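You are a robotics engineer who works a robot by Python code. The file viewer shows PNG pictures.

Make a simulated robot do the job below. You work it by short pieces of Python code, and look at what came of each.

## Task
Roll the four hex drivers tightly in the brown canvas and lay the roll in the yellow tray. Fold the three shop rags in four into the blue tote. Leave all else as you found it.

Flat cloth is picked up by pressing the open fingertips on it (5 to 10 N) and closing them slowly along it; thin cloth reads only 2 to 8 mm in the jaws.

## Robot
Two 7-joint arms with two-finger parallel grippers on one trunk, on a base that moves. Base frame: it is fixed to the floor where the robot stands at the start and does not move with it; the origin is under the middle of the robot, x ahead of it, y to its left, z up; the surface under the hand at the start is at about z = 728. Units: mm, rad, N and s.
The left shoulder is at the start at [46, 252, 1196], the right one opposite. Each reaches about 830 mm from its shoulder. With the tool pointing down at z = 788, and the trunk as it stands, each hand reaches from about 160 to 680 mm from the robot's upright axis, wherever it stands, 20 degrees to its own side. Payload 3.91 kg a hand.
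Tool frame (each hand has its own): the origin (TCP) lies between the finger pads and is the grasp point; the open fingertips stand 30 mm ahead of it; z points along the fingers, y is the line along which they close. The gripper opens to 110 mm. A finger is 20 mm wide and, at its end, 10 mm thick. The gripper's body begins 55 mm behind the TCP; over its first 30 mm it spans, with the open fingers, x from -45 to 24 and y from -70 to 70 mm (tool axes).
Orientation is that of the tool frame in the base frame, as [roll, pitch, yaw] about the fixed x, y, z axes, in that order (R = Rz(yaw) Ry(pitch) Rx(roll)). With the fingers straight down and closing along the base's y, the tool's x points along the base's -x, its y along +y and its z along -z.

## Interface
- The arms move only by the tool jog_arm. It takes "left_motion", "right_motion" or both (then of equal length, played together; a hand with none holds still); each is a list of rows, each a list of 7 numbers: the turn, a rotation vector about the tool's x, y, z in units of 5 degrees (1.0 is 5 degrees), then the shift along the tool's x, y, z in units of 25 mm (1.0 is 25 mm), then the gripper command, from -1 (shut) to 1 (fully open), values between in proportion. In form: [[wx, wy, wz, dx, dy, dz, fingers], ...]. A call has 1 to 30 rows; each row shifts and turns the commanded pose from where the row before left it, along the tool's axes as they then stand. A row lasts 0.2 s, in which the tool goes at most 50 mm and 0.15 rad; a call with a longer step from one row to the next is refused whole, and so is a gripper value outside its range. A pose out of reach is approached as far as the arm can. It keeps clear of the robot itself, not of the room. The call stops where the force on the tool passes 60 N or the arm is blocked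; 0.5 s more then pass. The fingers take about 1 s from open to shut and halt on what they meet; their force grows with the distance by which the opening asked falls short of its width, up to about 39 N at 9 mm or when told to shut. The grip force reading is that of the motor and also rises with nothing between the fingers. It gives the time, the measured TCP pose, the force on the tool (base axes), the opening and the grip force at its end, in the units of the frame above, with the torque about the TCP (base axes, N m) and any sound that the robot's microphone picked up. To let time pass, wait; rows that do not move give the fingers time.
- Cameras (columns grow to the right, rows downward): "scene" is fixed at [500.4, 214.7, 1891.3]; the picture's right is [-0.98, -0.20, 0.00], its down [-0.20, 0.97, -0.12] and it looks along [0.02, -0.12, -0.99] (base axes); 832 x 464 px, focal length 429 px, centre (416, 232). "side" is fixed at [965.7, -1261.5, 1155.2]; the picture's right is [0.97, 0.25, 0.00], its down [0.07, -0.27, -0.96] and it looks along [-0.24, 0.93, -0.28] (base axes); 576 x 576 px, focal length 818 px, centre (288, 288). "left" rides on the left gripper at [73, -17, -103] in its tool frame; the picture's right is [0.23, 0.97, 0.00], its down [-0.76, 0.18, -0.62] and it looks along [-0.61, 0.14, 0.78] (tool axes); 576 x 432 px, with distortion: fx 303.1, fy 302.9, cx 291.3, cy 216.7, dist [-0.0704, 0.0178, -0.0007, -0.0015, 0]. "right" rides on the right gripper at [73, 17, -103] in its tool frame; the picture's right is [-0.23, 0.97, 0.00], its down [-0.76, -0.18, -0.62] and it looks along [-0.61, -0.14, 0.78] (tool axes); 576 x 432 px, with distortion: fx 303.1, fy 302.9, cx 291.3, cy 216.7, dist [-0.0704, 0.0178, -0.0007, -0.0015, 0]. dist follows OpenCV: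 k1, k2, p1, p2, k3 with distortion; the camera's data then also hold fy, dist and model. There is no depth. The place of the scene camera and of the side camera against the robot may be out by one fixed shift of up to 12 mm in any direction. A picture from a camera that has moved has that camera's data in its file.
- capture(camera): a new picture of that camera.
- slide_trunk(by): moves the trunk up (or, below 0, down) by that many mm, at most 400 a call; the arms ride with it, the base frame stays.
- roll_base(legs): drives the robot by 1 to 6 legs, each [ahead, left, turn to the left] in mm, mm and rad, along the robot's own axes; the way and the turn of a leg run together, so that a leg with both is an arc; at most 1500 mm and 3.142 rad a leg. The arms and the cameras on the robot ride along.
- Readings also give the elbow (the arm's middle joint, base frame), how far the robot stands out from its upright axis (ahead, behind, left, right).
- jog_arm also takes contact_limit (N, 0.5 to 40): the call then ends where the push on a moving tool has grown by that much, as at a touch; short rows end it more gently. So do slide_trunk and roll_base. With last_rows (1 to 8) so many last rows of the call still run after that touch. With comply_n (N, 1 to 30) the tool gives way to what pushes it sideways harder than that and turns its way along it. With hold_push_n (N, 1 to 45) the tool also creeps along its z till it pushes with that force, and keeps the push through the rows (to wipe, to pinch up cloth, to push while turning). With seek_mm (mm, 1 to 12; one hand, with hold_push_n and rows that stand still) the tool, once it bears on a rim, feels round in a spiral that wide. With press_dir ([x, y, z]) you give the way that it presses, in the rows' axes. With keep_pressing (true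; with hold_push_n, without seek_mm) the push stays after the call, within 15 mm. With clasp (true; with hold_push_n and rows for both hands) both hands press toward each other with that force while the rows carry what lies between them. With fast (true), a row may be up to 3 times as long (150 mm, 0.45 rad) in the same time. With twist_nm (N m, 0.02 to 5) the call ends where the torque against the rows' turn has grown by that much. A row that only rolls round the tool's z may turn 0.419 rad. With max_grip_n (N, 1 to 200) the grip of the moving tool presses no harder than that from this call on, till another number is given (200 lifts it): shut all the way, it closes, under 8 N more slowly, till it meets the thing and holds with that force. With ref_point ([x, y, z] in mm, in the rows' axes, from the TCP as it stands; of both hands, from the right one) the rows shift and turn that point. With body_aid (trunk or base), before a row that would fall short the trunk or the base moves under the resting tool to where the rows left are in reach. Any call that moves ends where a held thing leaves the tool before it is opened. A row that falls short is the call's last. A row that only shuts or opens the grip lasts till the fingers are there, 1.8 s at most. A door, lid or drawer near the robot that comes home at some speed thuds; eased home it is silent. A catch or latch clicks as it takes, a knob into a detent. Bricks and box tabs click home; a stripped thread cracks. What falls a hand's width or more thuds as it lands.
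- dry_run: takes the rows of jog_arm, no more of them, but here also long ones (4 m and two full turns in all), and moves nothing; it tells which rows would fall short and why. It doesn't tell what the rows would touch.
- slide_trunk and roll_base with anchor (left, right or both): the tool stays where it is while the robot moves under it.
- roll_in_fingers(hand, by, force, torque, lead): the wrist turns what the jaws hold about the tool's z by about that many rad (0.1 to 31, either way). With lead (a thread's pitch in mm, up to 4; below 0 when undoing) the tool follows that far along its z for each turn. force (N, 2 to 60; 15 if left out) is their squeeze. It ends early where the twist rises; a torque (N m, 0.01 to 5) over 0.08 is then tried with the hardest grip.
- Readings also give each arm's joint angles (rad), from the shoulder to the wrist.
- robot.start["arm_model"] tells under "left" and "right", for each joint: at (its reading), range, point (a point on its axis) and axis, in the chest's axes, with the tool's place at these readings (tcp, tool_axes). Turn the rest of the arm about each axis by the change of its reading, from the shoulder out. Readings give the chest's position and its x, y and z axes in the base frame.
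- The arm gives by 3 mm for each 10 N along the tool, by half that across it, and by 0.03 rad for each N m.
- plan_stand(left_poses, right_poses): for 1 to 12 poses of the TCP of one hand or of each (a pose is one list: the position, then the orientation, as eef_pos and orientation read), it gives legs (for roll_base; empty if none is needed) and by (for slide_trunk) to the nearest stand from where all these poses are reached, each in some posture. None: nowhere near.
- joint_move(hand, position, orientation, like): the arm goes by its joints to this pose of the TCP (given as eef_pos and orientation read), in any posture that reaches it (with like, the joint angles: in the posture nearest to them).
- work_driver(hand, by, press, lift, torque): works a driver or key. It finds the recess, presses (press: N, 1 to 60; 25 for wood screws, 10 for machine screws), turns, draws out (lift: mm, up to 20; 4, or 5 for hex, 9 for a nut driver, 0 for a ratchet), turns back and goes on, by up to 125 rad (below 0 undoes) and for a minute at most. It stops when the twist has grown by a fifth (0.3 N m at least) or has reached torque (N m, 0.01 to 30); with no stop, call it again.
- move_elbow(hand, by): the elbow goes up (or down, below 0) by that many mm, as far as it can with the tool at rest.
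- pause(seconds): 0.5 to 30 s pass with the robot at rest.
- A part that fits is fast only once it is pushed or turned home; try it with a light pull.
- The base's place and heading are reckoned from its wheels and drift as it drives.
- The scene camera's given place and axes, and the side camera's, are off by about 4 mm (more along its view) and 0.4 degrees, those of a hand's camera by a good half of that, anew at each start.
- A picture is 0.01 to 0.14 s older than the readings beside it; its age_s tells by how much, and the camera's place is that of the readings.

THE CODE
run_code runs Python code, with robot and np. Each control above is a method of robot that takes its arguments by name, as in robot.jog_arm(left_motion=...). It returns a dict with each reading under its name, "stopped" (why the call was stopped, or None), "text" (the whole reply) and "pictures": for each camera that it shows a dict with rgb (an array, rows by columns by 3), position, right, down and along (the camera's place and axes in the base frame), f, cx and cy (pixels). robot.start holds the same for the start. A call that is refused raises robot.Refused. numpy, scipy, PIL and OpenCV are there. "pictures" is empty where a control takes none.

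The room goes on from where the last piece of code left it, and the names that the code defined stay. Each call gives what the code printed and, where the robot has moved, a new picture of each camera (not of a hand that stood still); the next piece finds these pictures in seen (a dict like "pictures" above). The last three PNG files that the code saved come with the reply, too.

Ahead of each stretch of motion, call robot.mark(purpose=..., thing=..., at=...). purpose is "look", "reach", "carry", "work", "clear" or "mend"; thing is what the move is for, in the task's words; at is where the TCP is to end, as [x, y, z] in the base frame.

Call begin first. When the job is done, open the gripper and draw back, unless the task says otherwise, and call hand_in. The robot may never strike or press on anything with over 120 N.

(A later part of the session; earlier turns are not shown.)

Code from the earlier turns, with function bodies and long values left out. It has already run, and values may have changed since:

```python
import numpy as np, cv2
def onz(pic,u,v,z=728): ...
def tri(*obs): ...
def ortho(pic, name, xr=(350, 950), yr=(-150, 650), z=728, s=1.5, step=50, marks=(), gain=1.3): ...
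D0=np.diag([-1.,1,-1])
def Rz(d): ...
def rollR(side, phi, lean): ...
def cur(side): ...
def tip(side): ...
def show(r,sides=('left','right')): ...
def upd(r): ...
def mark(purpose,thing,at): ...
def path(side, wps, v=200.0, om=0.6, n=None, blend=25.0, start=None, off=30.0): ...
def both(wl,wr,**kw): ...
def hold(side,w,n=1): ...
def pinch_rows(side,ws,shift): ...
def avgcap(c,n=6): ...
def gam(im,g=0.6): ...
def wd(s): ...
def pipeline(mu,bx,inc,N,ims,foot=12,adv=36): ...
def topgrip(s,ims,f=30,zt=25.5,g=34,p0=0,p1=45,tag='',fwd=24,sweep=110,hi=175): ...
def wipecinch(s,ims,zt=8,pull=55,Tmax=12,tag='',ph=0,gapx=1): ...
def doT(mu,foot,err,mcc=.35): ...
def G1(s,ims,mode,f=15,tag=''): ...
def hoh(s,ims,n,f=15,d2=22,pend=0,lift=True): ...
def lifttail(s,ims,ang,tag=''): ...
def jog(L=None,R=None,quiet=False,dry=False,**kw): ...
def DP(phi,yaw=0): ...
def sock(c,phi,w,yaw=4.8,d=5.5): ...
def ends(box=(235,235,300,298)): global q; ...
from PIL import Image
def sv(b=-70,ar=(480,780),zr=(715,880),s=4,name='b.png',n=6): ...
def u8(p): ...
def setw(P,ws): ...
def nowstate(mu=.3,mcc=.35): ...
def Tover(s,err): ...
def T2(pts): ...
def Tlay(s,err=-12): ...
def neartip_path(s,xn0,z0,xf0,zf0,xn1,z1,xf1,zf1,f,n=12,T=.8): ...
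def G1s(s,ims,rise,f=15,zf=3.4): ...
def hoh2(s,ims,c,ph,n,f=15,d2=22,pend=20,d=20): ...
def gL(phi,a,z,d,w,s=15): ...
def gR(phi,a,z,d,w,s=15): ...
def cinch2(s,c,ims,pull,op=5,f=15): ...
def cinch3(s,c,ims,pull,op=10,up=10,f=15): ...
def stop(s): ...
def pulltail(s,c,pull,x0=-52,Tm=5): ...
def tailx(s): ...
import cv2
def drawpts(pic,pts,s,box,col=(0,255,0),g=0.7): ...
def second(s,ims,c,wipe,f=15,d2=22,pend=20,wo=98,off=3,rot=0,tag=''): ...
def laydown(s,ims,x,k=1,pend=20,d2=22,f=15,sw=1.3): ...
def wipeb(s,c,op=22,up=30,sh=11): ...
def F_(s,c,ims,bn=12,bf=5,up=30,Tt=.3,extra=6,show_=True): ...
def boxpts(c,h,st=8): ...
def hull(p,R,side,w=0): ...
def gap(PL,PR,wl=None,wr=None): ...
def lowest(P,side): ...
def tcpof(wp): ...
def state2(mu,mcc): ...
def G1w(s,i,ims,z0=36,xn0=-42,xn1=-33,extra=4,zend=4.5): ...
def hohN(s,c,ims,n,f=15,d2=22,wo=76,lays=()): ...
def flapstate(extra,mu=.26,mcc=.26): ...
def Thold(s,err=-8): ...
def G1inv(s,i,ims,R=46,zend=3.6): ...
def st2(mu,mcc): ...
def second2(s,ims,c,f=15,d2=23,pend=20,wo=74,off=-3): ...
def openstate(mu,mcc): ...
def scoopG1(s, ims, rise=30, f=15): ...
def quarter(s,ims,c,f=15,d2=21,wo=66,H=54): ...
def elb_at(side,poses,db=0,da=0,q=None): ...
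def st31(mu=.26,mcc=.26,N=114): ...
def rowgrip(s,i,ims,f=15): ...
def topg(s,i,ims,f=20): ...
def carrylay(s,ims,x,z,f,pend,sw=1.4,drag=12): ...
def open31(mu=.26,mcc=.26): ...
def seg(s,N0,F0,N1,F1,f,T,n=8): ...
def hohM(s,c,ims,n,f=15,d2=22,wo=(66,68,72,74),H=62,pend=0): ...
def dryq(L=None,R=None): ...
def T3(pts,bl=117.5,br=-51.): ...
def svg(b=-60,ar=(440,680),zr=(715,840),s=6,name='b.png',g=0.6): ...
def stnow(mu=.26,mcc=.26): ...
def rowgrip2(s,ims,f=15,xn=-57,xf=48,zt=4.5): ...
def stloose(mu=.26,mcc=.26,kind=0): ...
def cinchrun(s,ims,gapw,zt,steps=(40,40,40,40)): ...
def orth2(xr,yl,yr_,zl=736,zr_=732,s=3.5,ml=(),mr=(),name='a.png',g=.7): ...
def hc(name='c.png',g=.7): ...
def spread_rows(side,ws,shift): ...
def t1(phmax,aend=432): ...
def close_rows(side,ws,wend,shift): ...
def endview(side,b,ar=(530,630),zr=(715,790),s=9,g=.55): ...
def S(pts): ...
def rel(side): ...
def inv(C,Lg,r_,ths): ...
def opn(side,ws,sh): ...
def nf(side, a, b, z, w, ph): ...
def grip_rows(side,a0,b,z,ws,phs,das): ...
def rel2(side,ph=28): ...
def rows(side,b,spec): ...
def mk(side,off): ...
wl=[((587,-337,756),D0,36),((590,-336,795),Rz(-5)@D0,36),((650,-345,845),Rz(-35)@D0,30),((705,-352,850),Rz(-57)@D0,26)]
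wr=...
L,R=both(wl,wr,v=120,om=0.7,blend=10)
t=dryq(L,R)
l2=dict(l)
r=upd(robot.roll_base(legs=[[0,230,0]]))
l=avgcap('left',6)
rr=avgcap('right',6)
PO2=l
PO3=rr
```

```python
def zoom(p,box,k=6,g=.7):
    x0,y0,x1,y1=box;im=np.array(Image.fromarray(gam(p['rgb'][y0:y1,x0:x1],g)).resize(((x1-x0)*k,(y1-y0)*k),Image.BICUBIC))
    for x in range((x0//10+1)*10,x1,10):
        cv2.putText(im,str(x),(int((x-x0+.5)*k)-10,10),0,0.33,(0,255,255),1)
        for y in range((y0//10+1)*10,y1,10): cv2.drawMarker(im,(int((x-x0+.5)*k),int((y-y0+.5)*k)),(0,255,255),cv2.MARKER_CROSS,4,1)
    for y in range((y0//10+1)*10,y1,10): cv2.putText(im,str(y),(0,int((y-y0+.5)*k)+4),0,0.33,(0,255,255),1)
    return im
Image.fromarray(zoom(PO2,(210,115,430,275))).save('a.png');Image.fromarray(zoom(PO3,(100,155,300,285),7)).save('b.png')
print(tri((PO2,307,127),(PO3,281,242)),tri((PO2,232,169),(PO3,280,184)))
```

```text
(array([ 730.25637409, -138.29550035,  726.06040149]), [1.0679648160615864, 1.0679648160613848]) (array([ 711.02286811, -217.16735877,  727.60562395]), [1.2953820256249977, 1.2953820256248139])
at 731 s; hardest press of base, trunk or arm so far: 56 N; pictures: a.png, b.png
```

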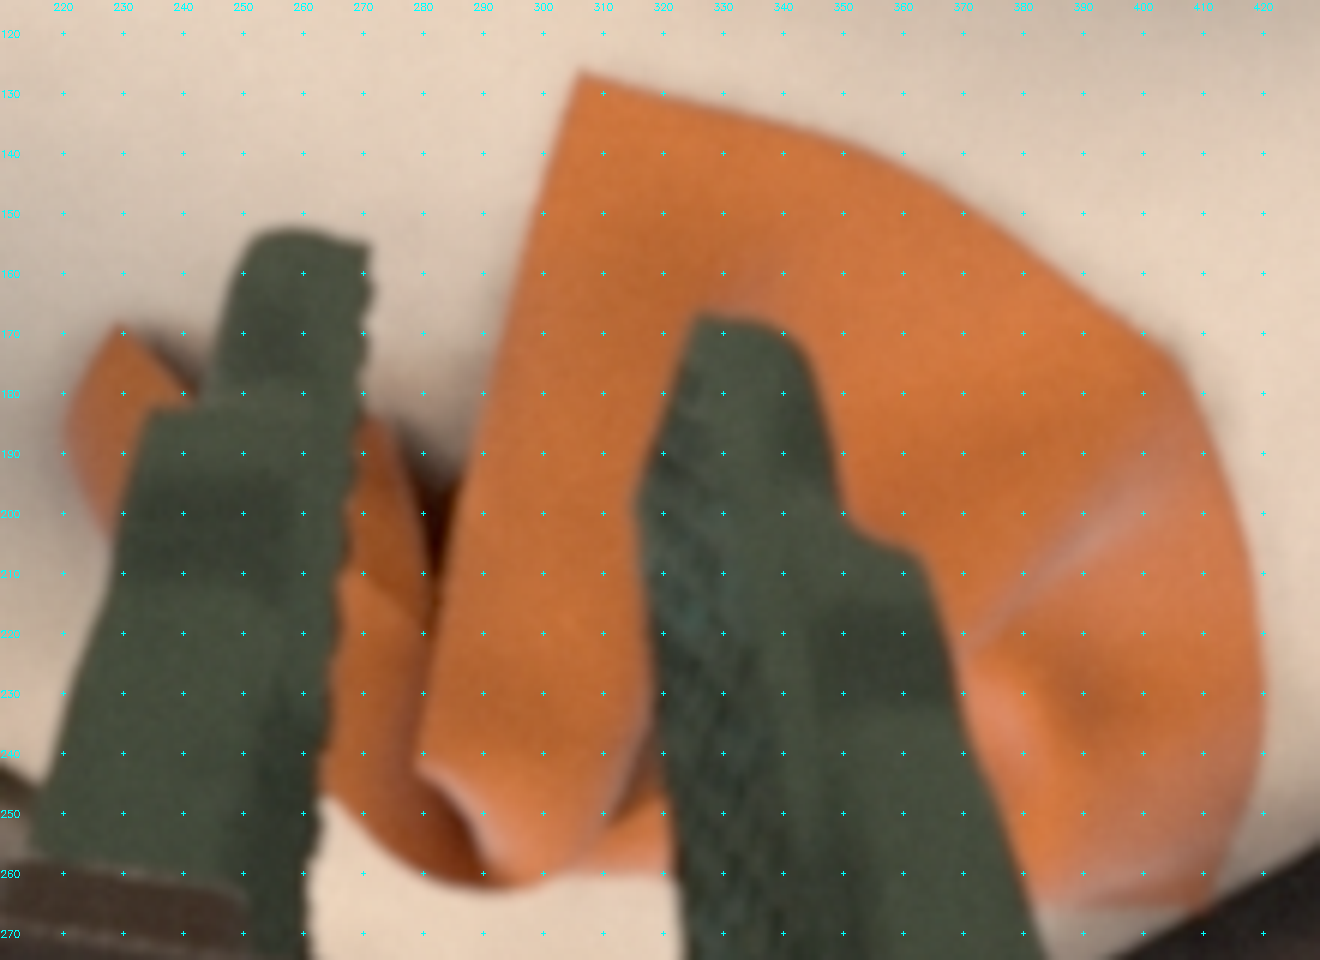

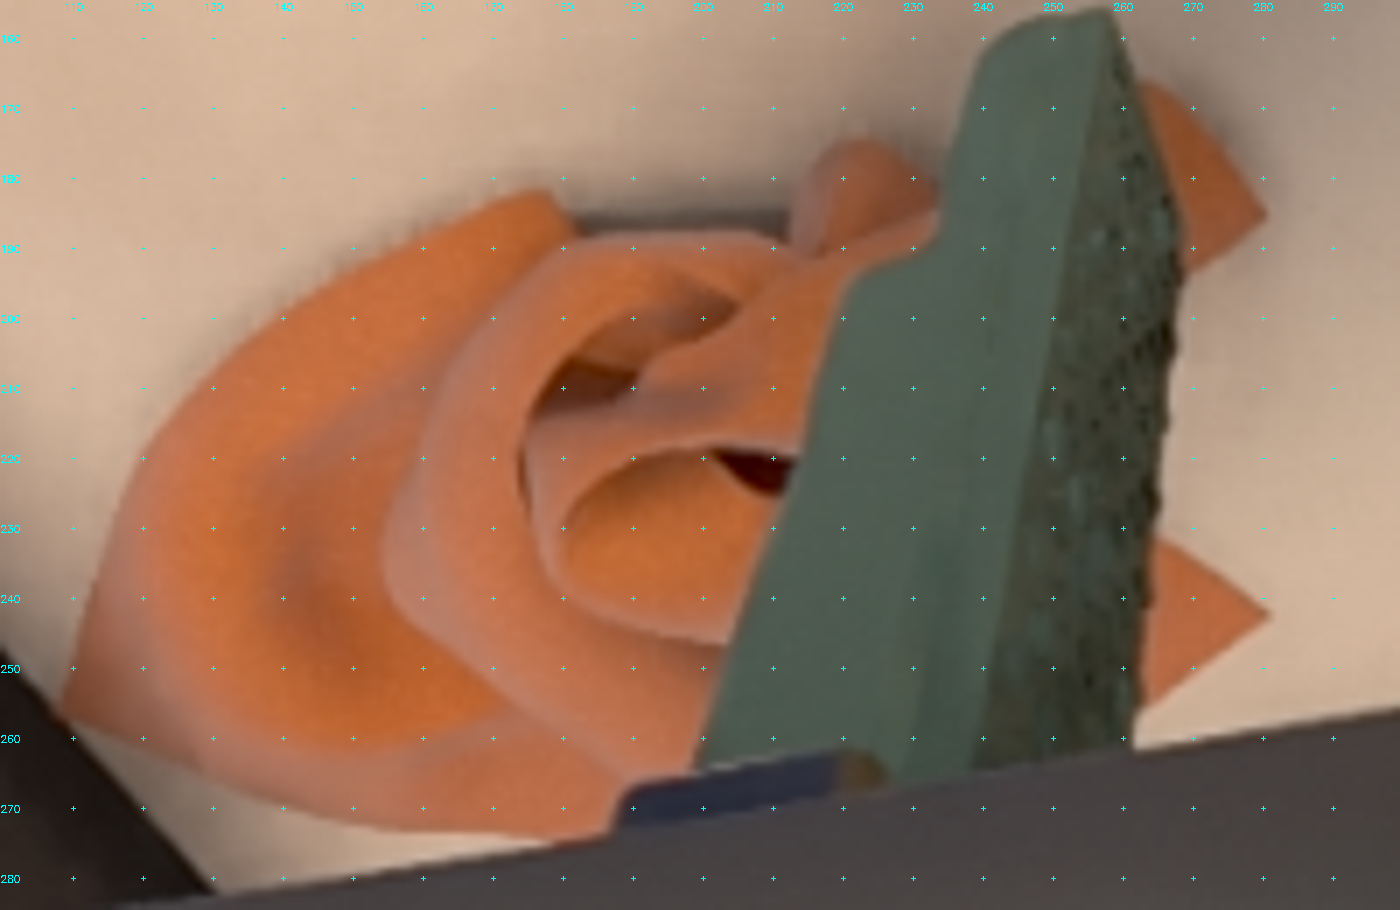

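```python
A=onz(PO2,306,126,733);B1=onz(PO2,345,137.5,735);D1=onz(PO2,289,187,735)
print(A,B1,D1)
e=(D1-A)[:2];e/=np.linalg.norm(e);n=np.array([-e[1],e[0]]);print(e,n,(B1-A)[:2]/np.linalg.norm((B1-A)[:2]))
yaw=np.degrees(np.arctan2(n[1],n[0]));print(yaw)
c=A[:2]+14*e+22*n;print(c)
RA=Rz(-90+yaw)@D0
mark('reach','orange shop rag',(c[0],c[1],763))
L=path('left',[((c[0]-4,c[1],775),RA,28),((c[0],c[1],750),RA,28),((c[0],c[1],739),RA,28)],v=110,blend=10)
t=dryq(L);print(t[:100],gap(L,[(*cur('right'),26)]*len(L)))
if t.startswith('every'):
    r=jog(L)
l=avgcap('left',4);Image.fromarray(zoom(l,(160,60,460,290),4)).save('a.png')
```

```text
[ 727.87300468 -136.62659264  733.        ] [ 757.97076833 -118.72981776  735.        ] [ 761.06445077 -188.93500456  735.        ]
[ 0.53577522 -0.84436065] [0.84436065 0.53577522] [0.85952576 0.51109243]
32.39650041194527
[ 753.94979214 -136.66058686]
every row is in reach [59. 57. 58. 64. 69. 69. 69.]
t 732.8 stopped: None
  left tip [ 753.3 -135.3  739. ] z [ 0.  0. -1.] w 28.1 gf 0.0 F [-0.1  1.   0. ] elb [ 500.   22. 1042.] q [ 1.38 -0.15 -1.11  0.53  0.84 -1.36 -0.38]
at 733 s; hardest press of base, trunk or arm so far: 56 N; pictures: scene, left, side, a.png
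```

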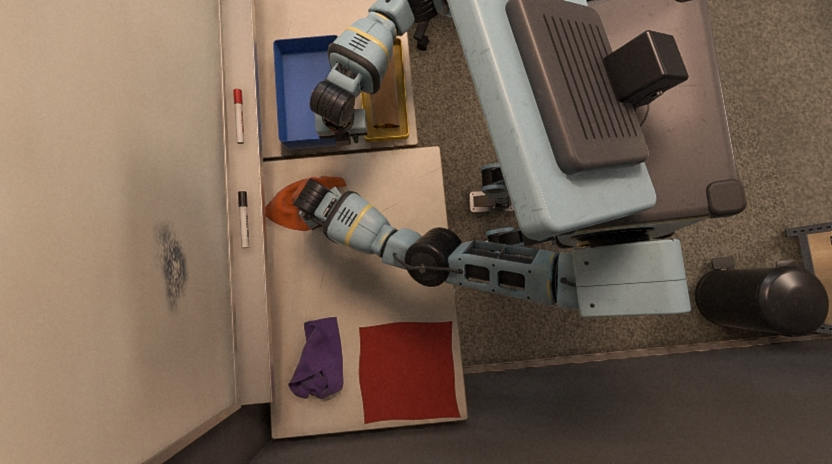

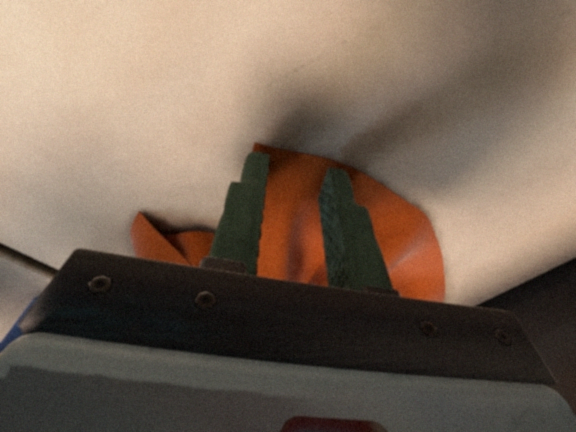

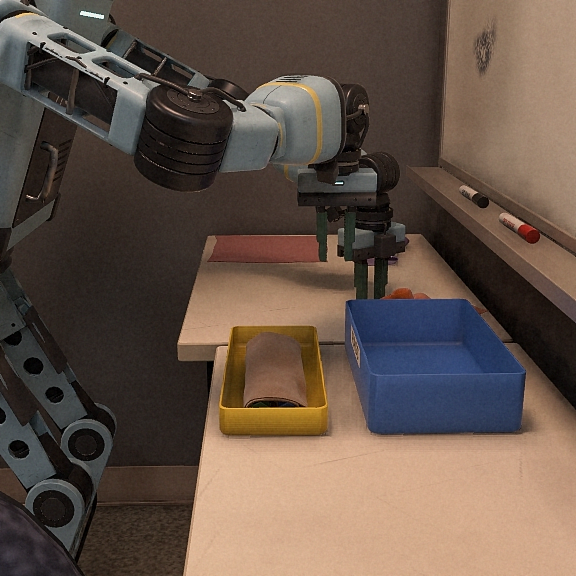

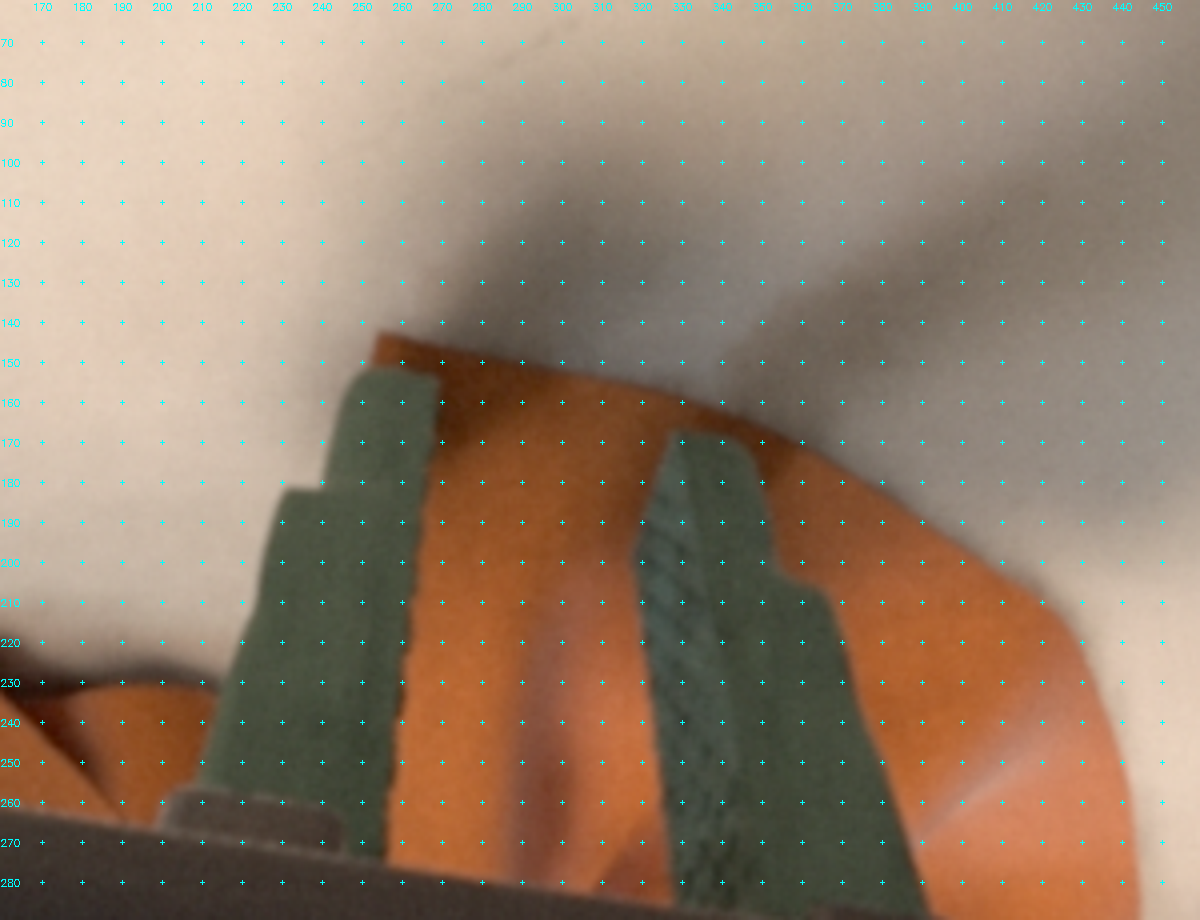

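```python
mark('work','orange shop rag',(743,-142,763))
sh=-12*np.array([n[0],n[1],0])
L=pinch_rows('left',[28,28,28,24,20,16,12,0,0],sh)
r=jog(L,hold_push_n=6,max_grip_n=200)
l=avgcap('left',4);Image.fromarray(zoom(l,(160,60,460,290),4)).save('a.png')
```

```text
t 734.9 stopped: None
  left tip [ 744.9 -141.9  732.6] z [ 0.01 -0.   -1.  ] w 0.0 gf 30.6 F [1.7 1.3 5.6] elb [ 497.   23. 1035.] q [ 1.36 -0.15 -1.11  0.56  0.83 -1.36 -0.34]
at 735 s; hardest press of base, trunk or arm so far: 56 N; pictures: scene, left, side, a.png
```

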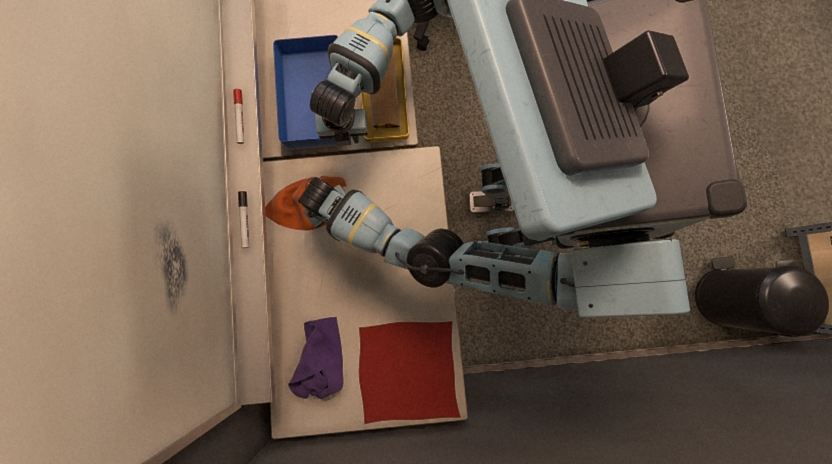

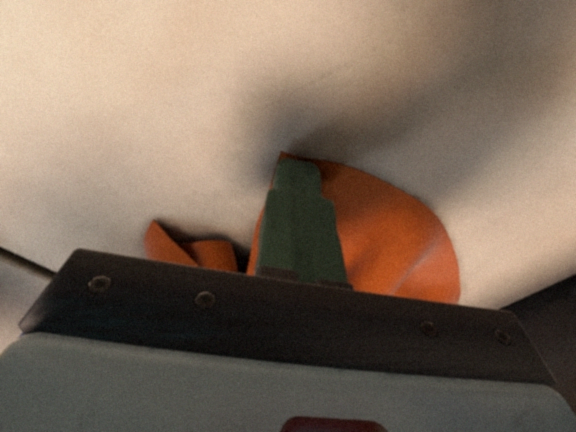

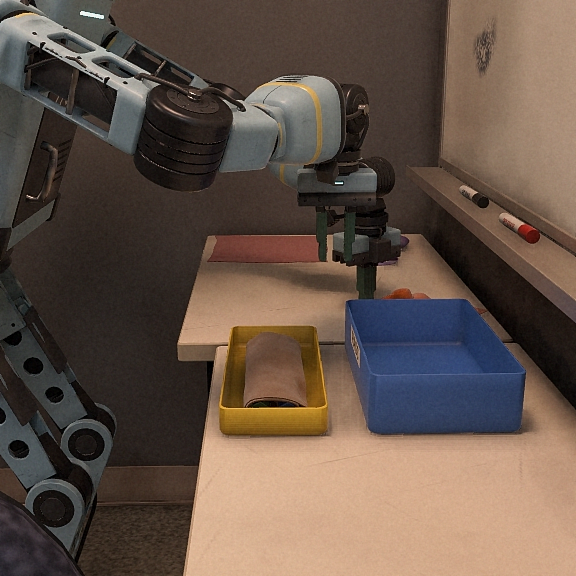

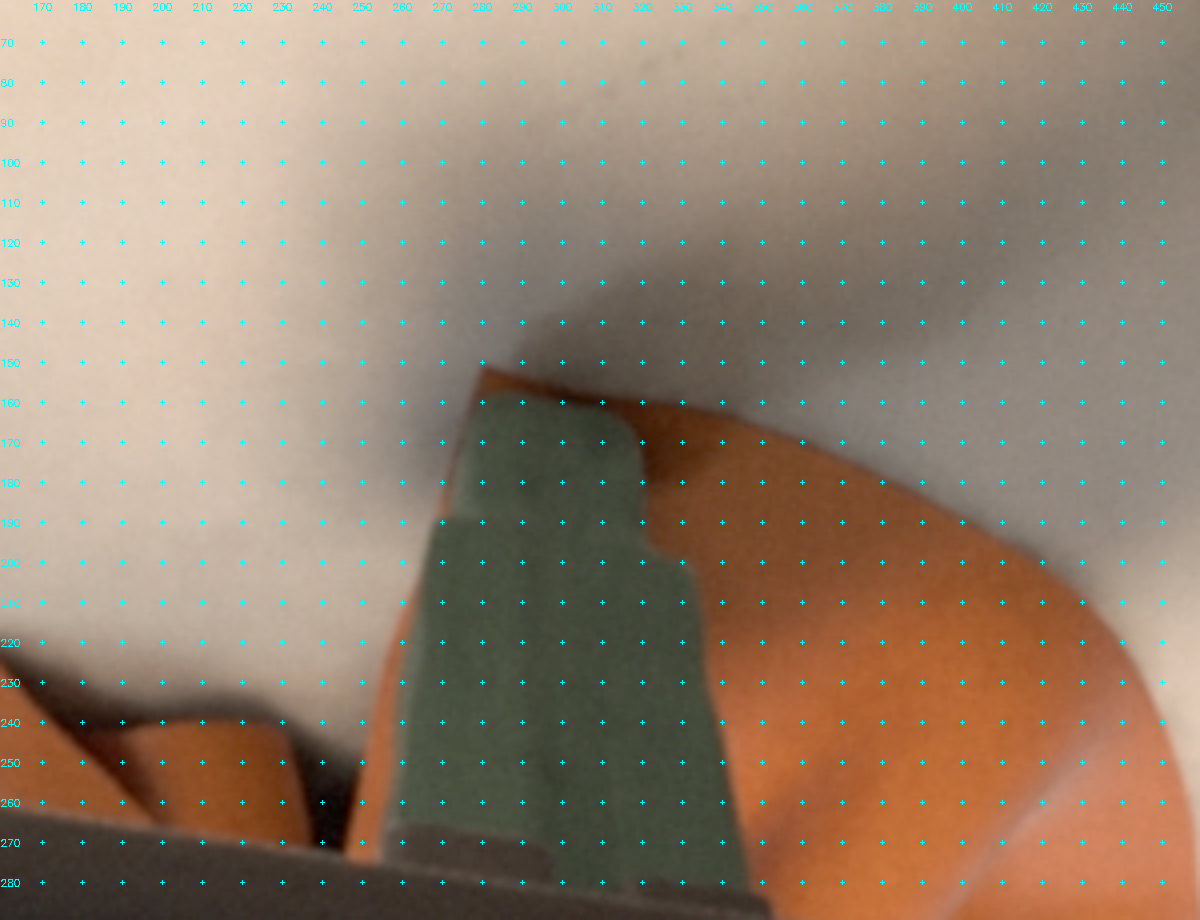

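```python
print(onz(l,280.3,151,732.6),onz(l,360,170,733))
l2=dict(l);l2['rgb']=gam(l['rgb'],.6)
ortho(l2,'a.png',xr=(690,810),yr=(-220,-90),z=733,s=7,step=10,gain=1,marks=[(745,-142),(753.3,-135.3)])
print(r['text'])
```

```text
[ 730.75515704 -136.45360352  732.6       ] [ 764.82471516 -115.84225724  733.        ]
t: 734.9
left_eef_pos: [755.0, 68.9, 762.6]
left_orientation: [3.138, 0.005, 2.417]
left_ft_force: [1.3, 1.7, 5.6]
left_torque: [-0.08, -0.02, 0.0]
left_gripper_width: 0.0
left_finger_force: 30.6
left_joint angles: [1.36, -0.15, -1.11, 0.565, 0.829, -1.36, -0.344]
left_elbow: [470.9, 159.1, 1034.9]
right_eef_pos: [735.6, -102.7, 881.9]
right_orientation: [3.14, 0.0, -1.293]
right_ft_force: [0.2, 0.3, 0.2]
right_torque: [-0.05, 0.01, 0.01]
right_gripper_width: 25.7
right_finger_force: 0.1
right_joint angles: [1.415, 0.508, -1.222, 1.585, 1.136, -1.656, -0.588]
right_elbow: [617.0, -387.0, 1058.1]
left joints allow a turn about the tool's z of: [2.618, -3.491]
trunk travel left (down, up): [-454.0, 61.0]
robot x, y, heading: [207.8, -101.0, 0.284]
stands out: [640.0, 280.0, 320.0, 460.0]
chest position: [229.8, -93.2, 1203.5]
chest axes: [[0.9029, 0.2601, -0.3421], [-0.2768, 0.9609, -0.0001], [0.3287, 0.0948, 0.9397]]
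hardest press of base, trunk or arm so far: 56 N
stops so far: 1
at 735 s; hardest press of base, trunk or arm so far: 56 N; pictures: a.png
```

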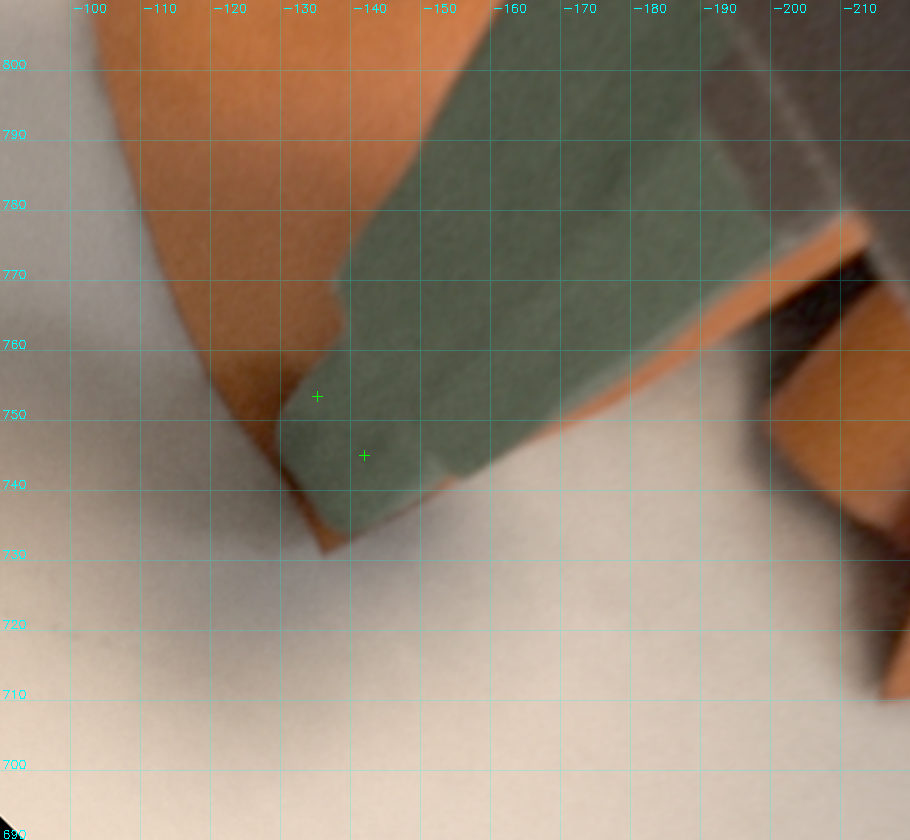

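```python
mark('work','orange shop rag',(668,-22,763))
z0=tip('left')[2]
L=path('left',[((668,-22,z0),Rz(-90+18)@D0,0)],v=70)
t=dryq(L);print(t[:100])
if t.startswith('every'):
    r=jog(L,hold_push_n=4)
def sview(name='a.png',xr=(430,950),yr=(-310,200),s=2,z=731,marks=(),step=50,n=8):
    sc=avgcap('scene',n);sc['rgb']=gam(sc['rgb'],.75)
    ortho(sc,name,xr=xr,yr=yr,z=z,s=s,step=step,gain=1.1,marks=marks);return sc
sview()
hc('c.png')
```

```text
every row is in reach
t 737.7 stopped: None
  left tip [667.9 -23.  733.4] z [-0. -0. -1.] w 0.0 gf 30.3 F [1.4 0.1 3.7] elb [451. 195. 983.] q [ 1.15  0.37 -1.12  1.39  0.86 -1.54 -0.39]
at 738 s; hardest press of base, trunk or arm so far: 56 N; pictures: scene, left, side, a.png, c.png
```

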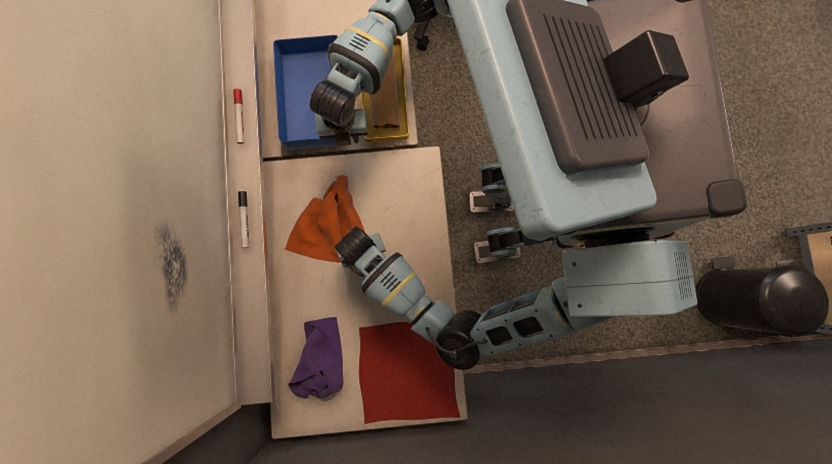

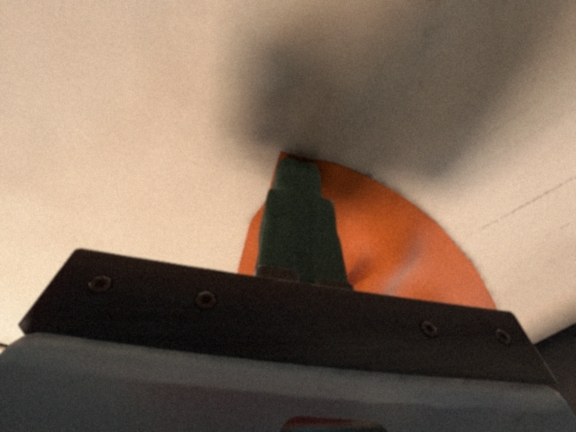

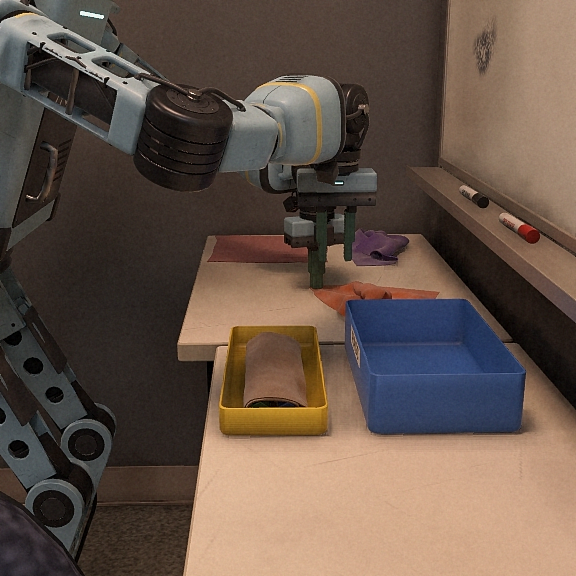

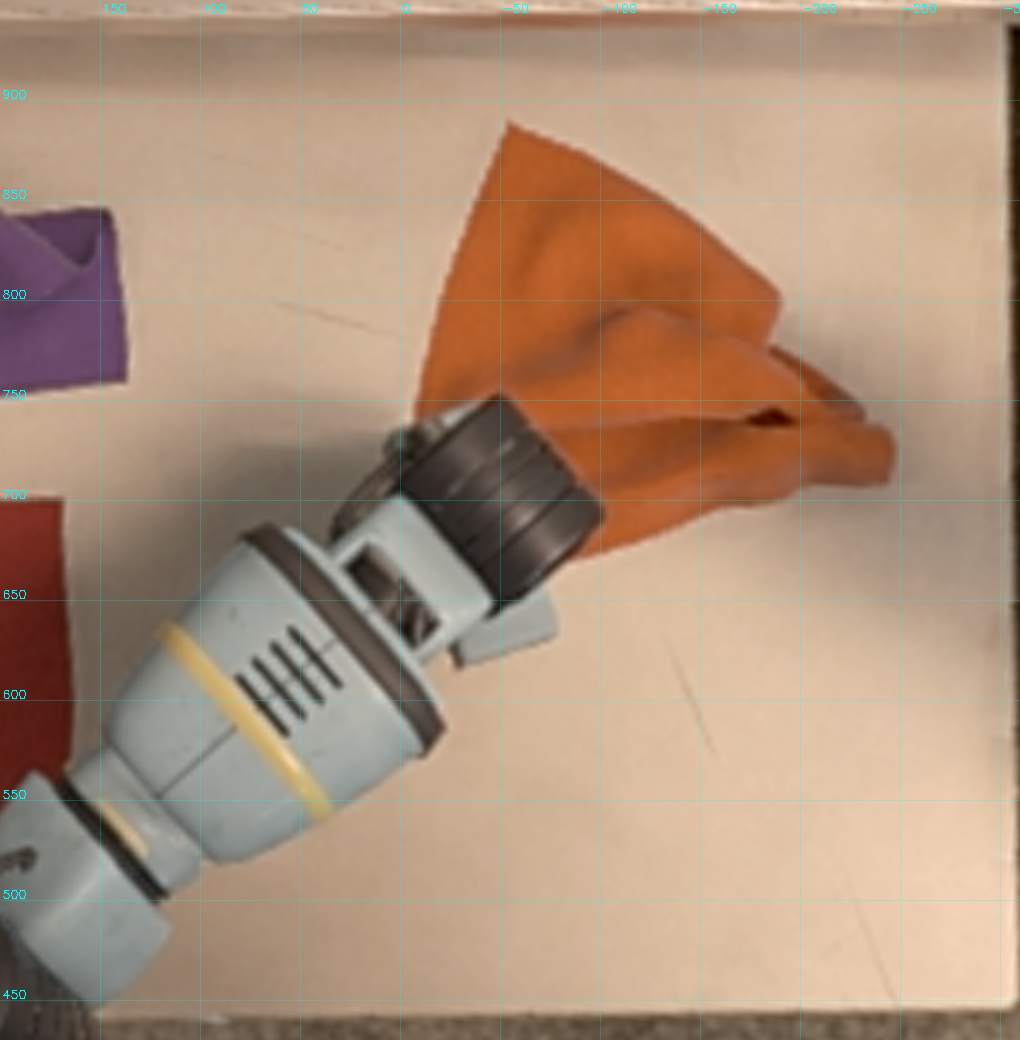

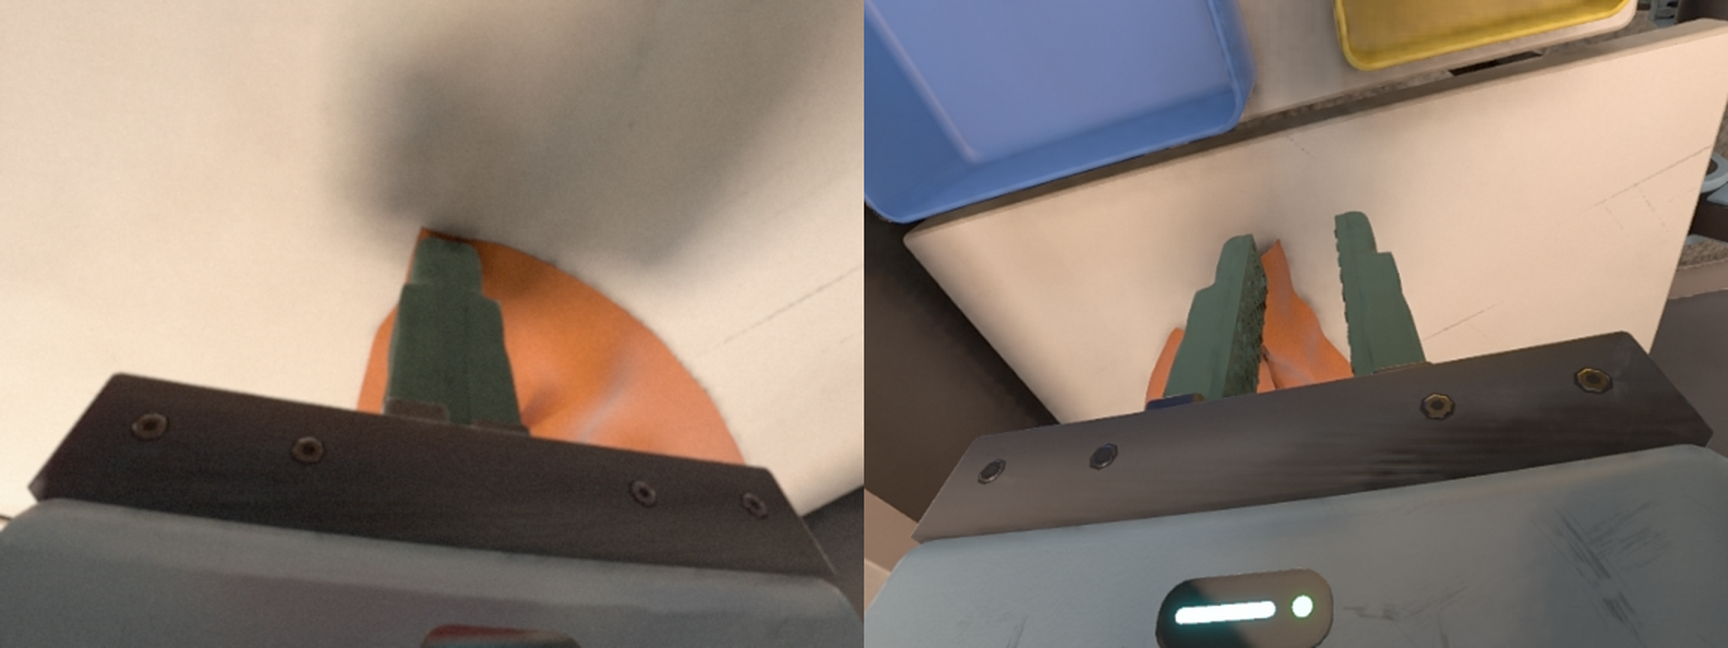

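```python
orth2((640,780),(-110,20),(-290,-160),zl=733,zr_=729,s=5.5,name='a.png',g=.6)
sc=sview('b.png',xr=(660,830),yr=(-280,-110),s=6,step=10,n=16)
```

```text
at 738 s; hardest press of base, trunk or arm so far: 56 N; pictures: a.png, b.png
```

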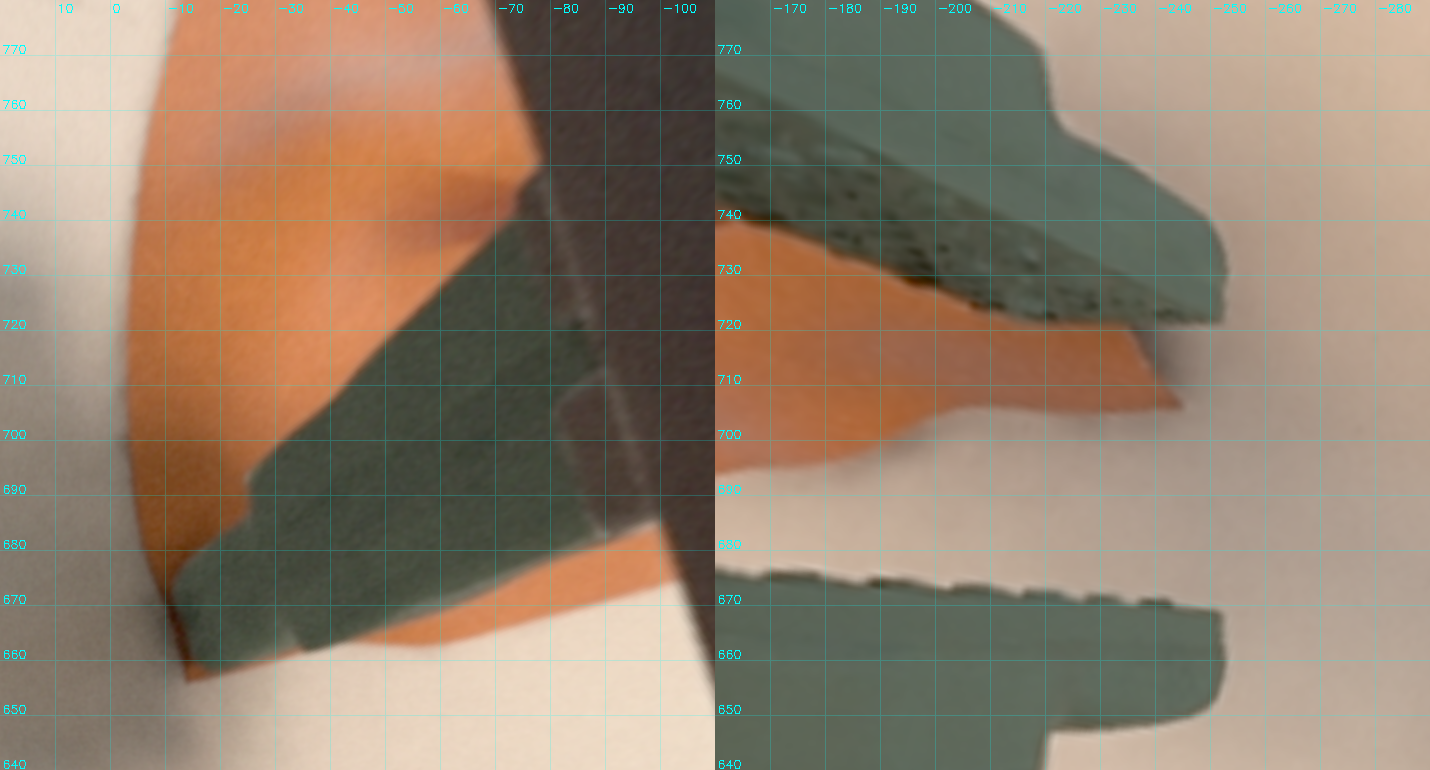

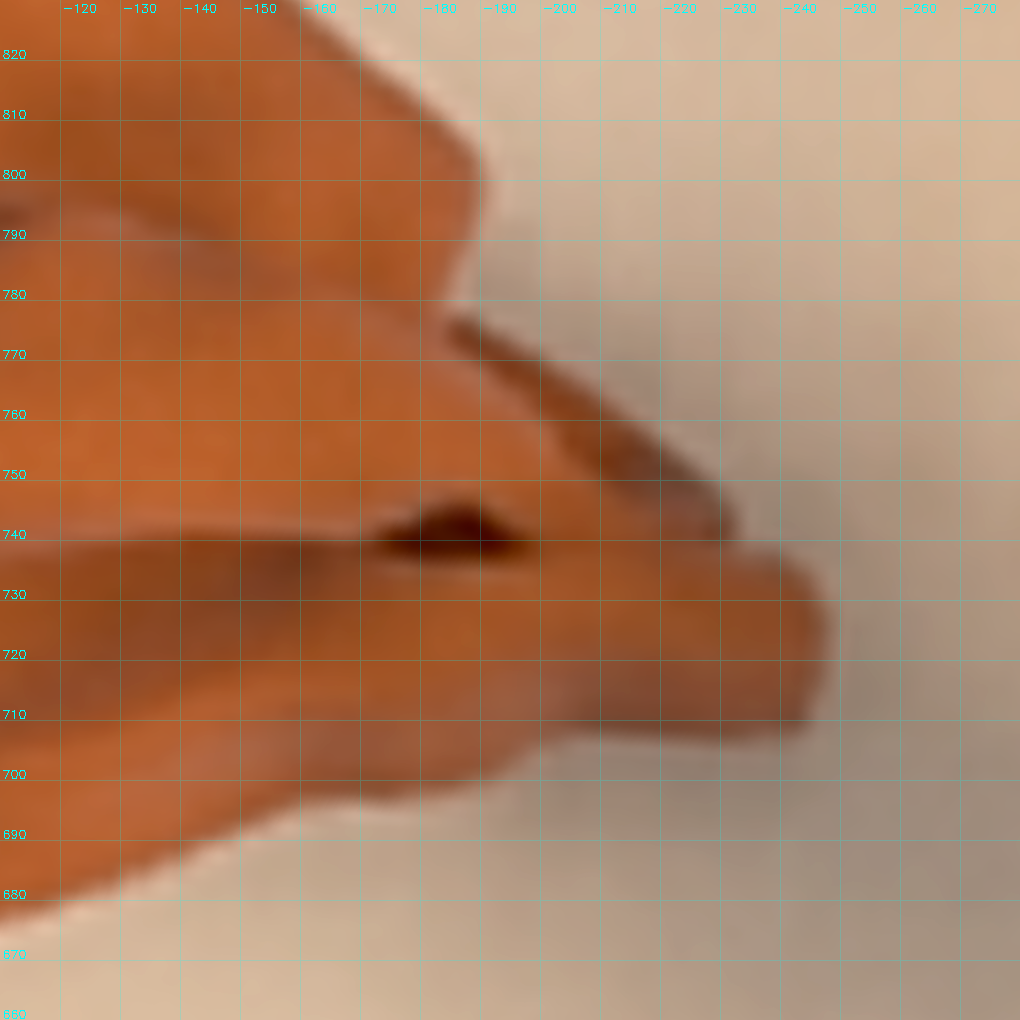

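```python
mark('reach','orange shop rag',(713,-237,763))
RD=Rz(90+8)@D0
R=path('right',[((706,-245,775),RD,0),((711,-238,750),RD,0),((712,-237,734),RD,0)],v=110,blend=10)
t=dryq(None,R);print(t[:100],gap([(*cur('left'),0)]*len(R),R))
if t.startswith('every'):
    r=jog(None,R)
rr=avgcap('right',4);Image.fromarray(zoom(rr,(130,60,430,290),4)).save('a.png')
```

```text
every row is in reach [181. 171. 157. 143. 131. 123. 120. 119.]
t 739.7 stopped: None
  right tip [ 712.2 -236.5  733.4] z [ 0. -0. -1.] w 0.0 gf 30.6 F [0.3 0.1 0.6] elb [ 495. -446. 1020.] q [ 1.34  0.21 -1.32  1.09  1.01 -1.4  -0.86]
at 740 s; hardest press of base, trunk or arm so far: 56 N; pictures: scene, right, side, a.png
```

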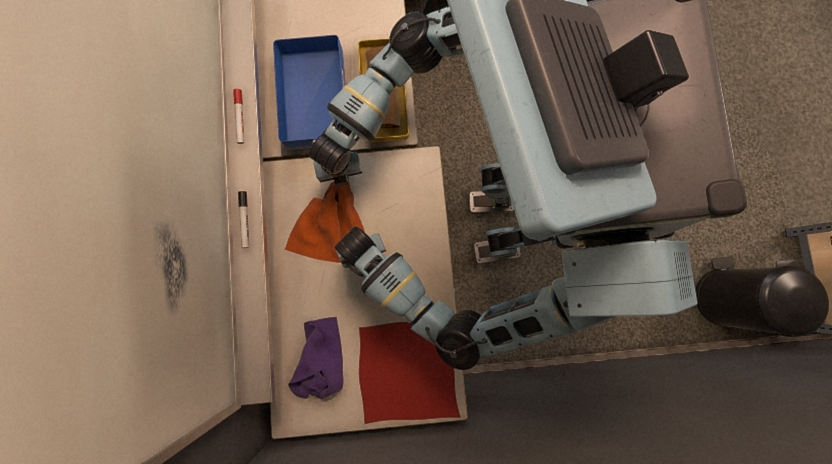

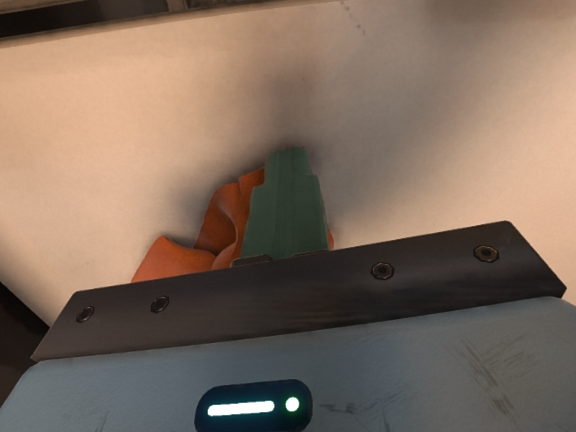

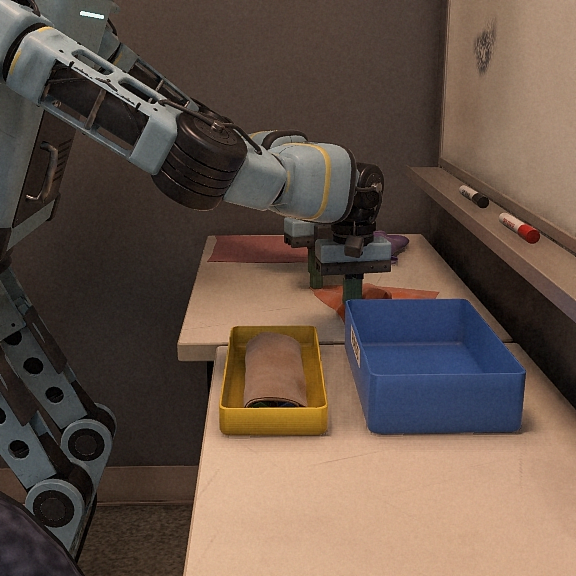

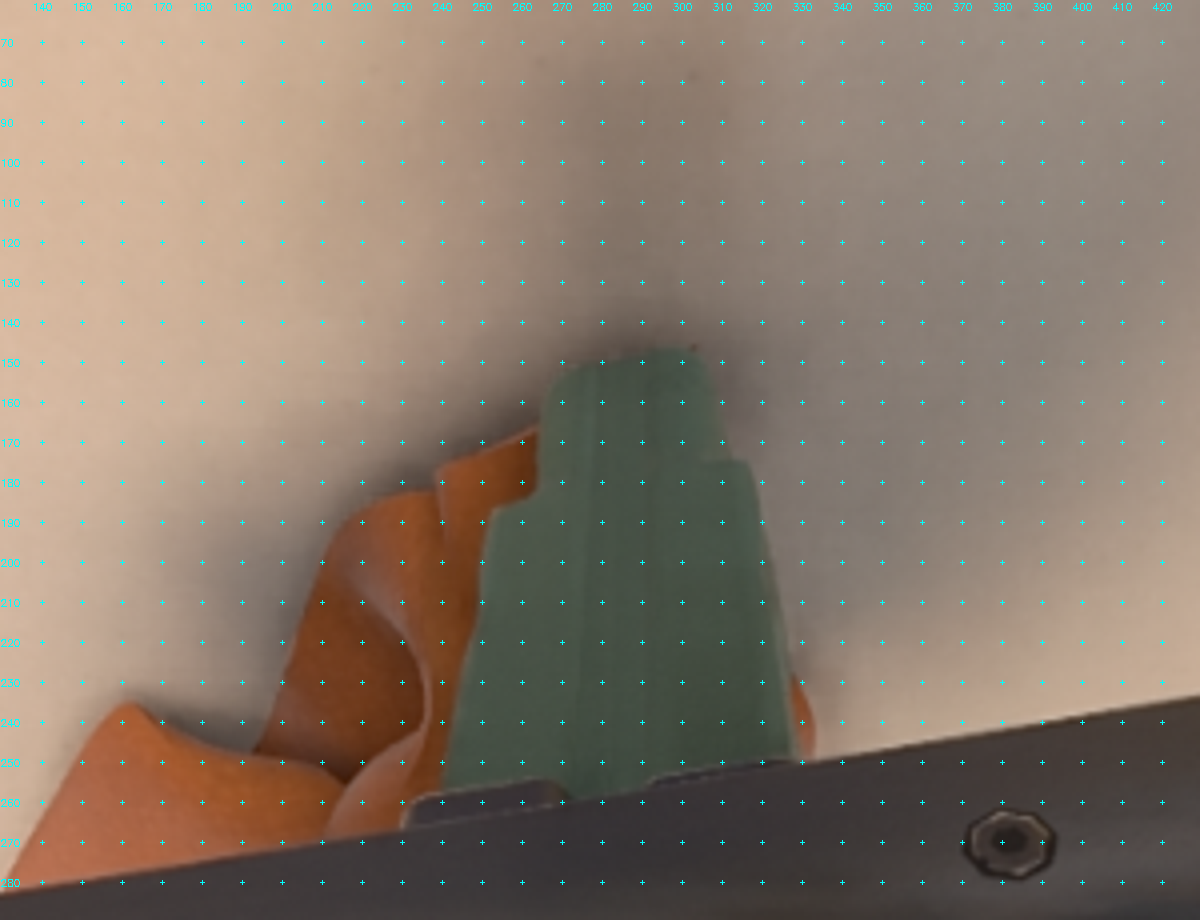

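```python
mark('work','orange shop rag',(600,-241,760))
zl=tip('left')[2];zr=731.0
L,R=both([((655,-22,zl),Rz(-90+10)@D0,0),((600,-19,zl),Rz(-90)@D0,0)],[((660,-242,zr),Rz(90+2)@D0,0),((600,-241,zr),Rz(90)@D0,0)],v=70)
p,Rm=cur('right');R=[(p+[0,0,-2.4],Rm,0)]*3+R;L=hold('left',0,3)+L
t=dryq(L,R);print(t[:100])
if t.startswith('every'):
    r=jog(L,R,hold_push_n=4)
sview()
orth2((570,710),(-110,20),(-280,-150),zl=733,zr_=729,s=5.5,name='b.png',g=.6)
```

```text
every row is in reach
t 742.7 stopped: None
  left tip [600.5 -17.7 733.6] z [ 0. -0. -1.] w 0.0 gf 30.2 F [1.1 0.1 3.9] elb [425. 235. 977.] q [ 1.08  0.5  -1.19  1.68  0.85 -1.56 -0.53]
  right tip [ 600.1 -241.3  726.9] z [-0.    0.01 -1.  ] w 0.0 gf 30.1 F [1.4 0.3 4.1] elb [ 452. -510.  986.] q [ 1.17  0.41 -1.33  1.61  0.89 -1.5  -0.43]
at 743 s; hardest press of base, trunk or arm so far: 56 N; pictures: scene, right, left, side, a.png, b.png
```

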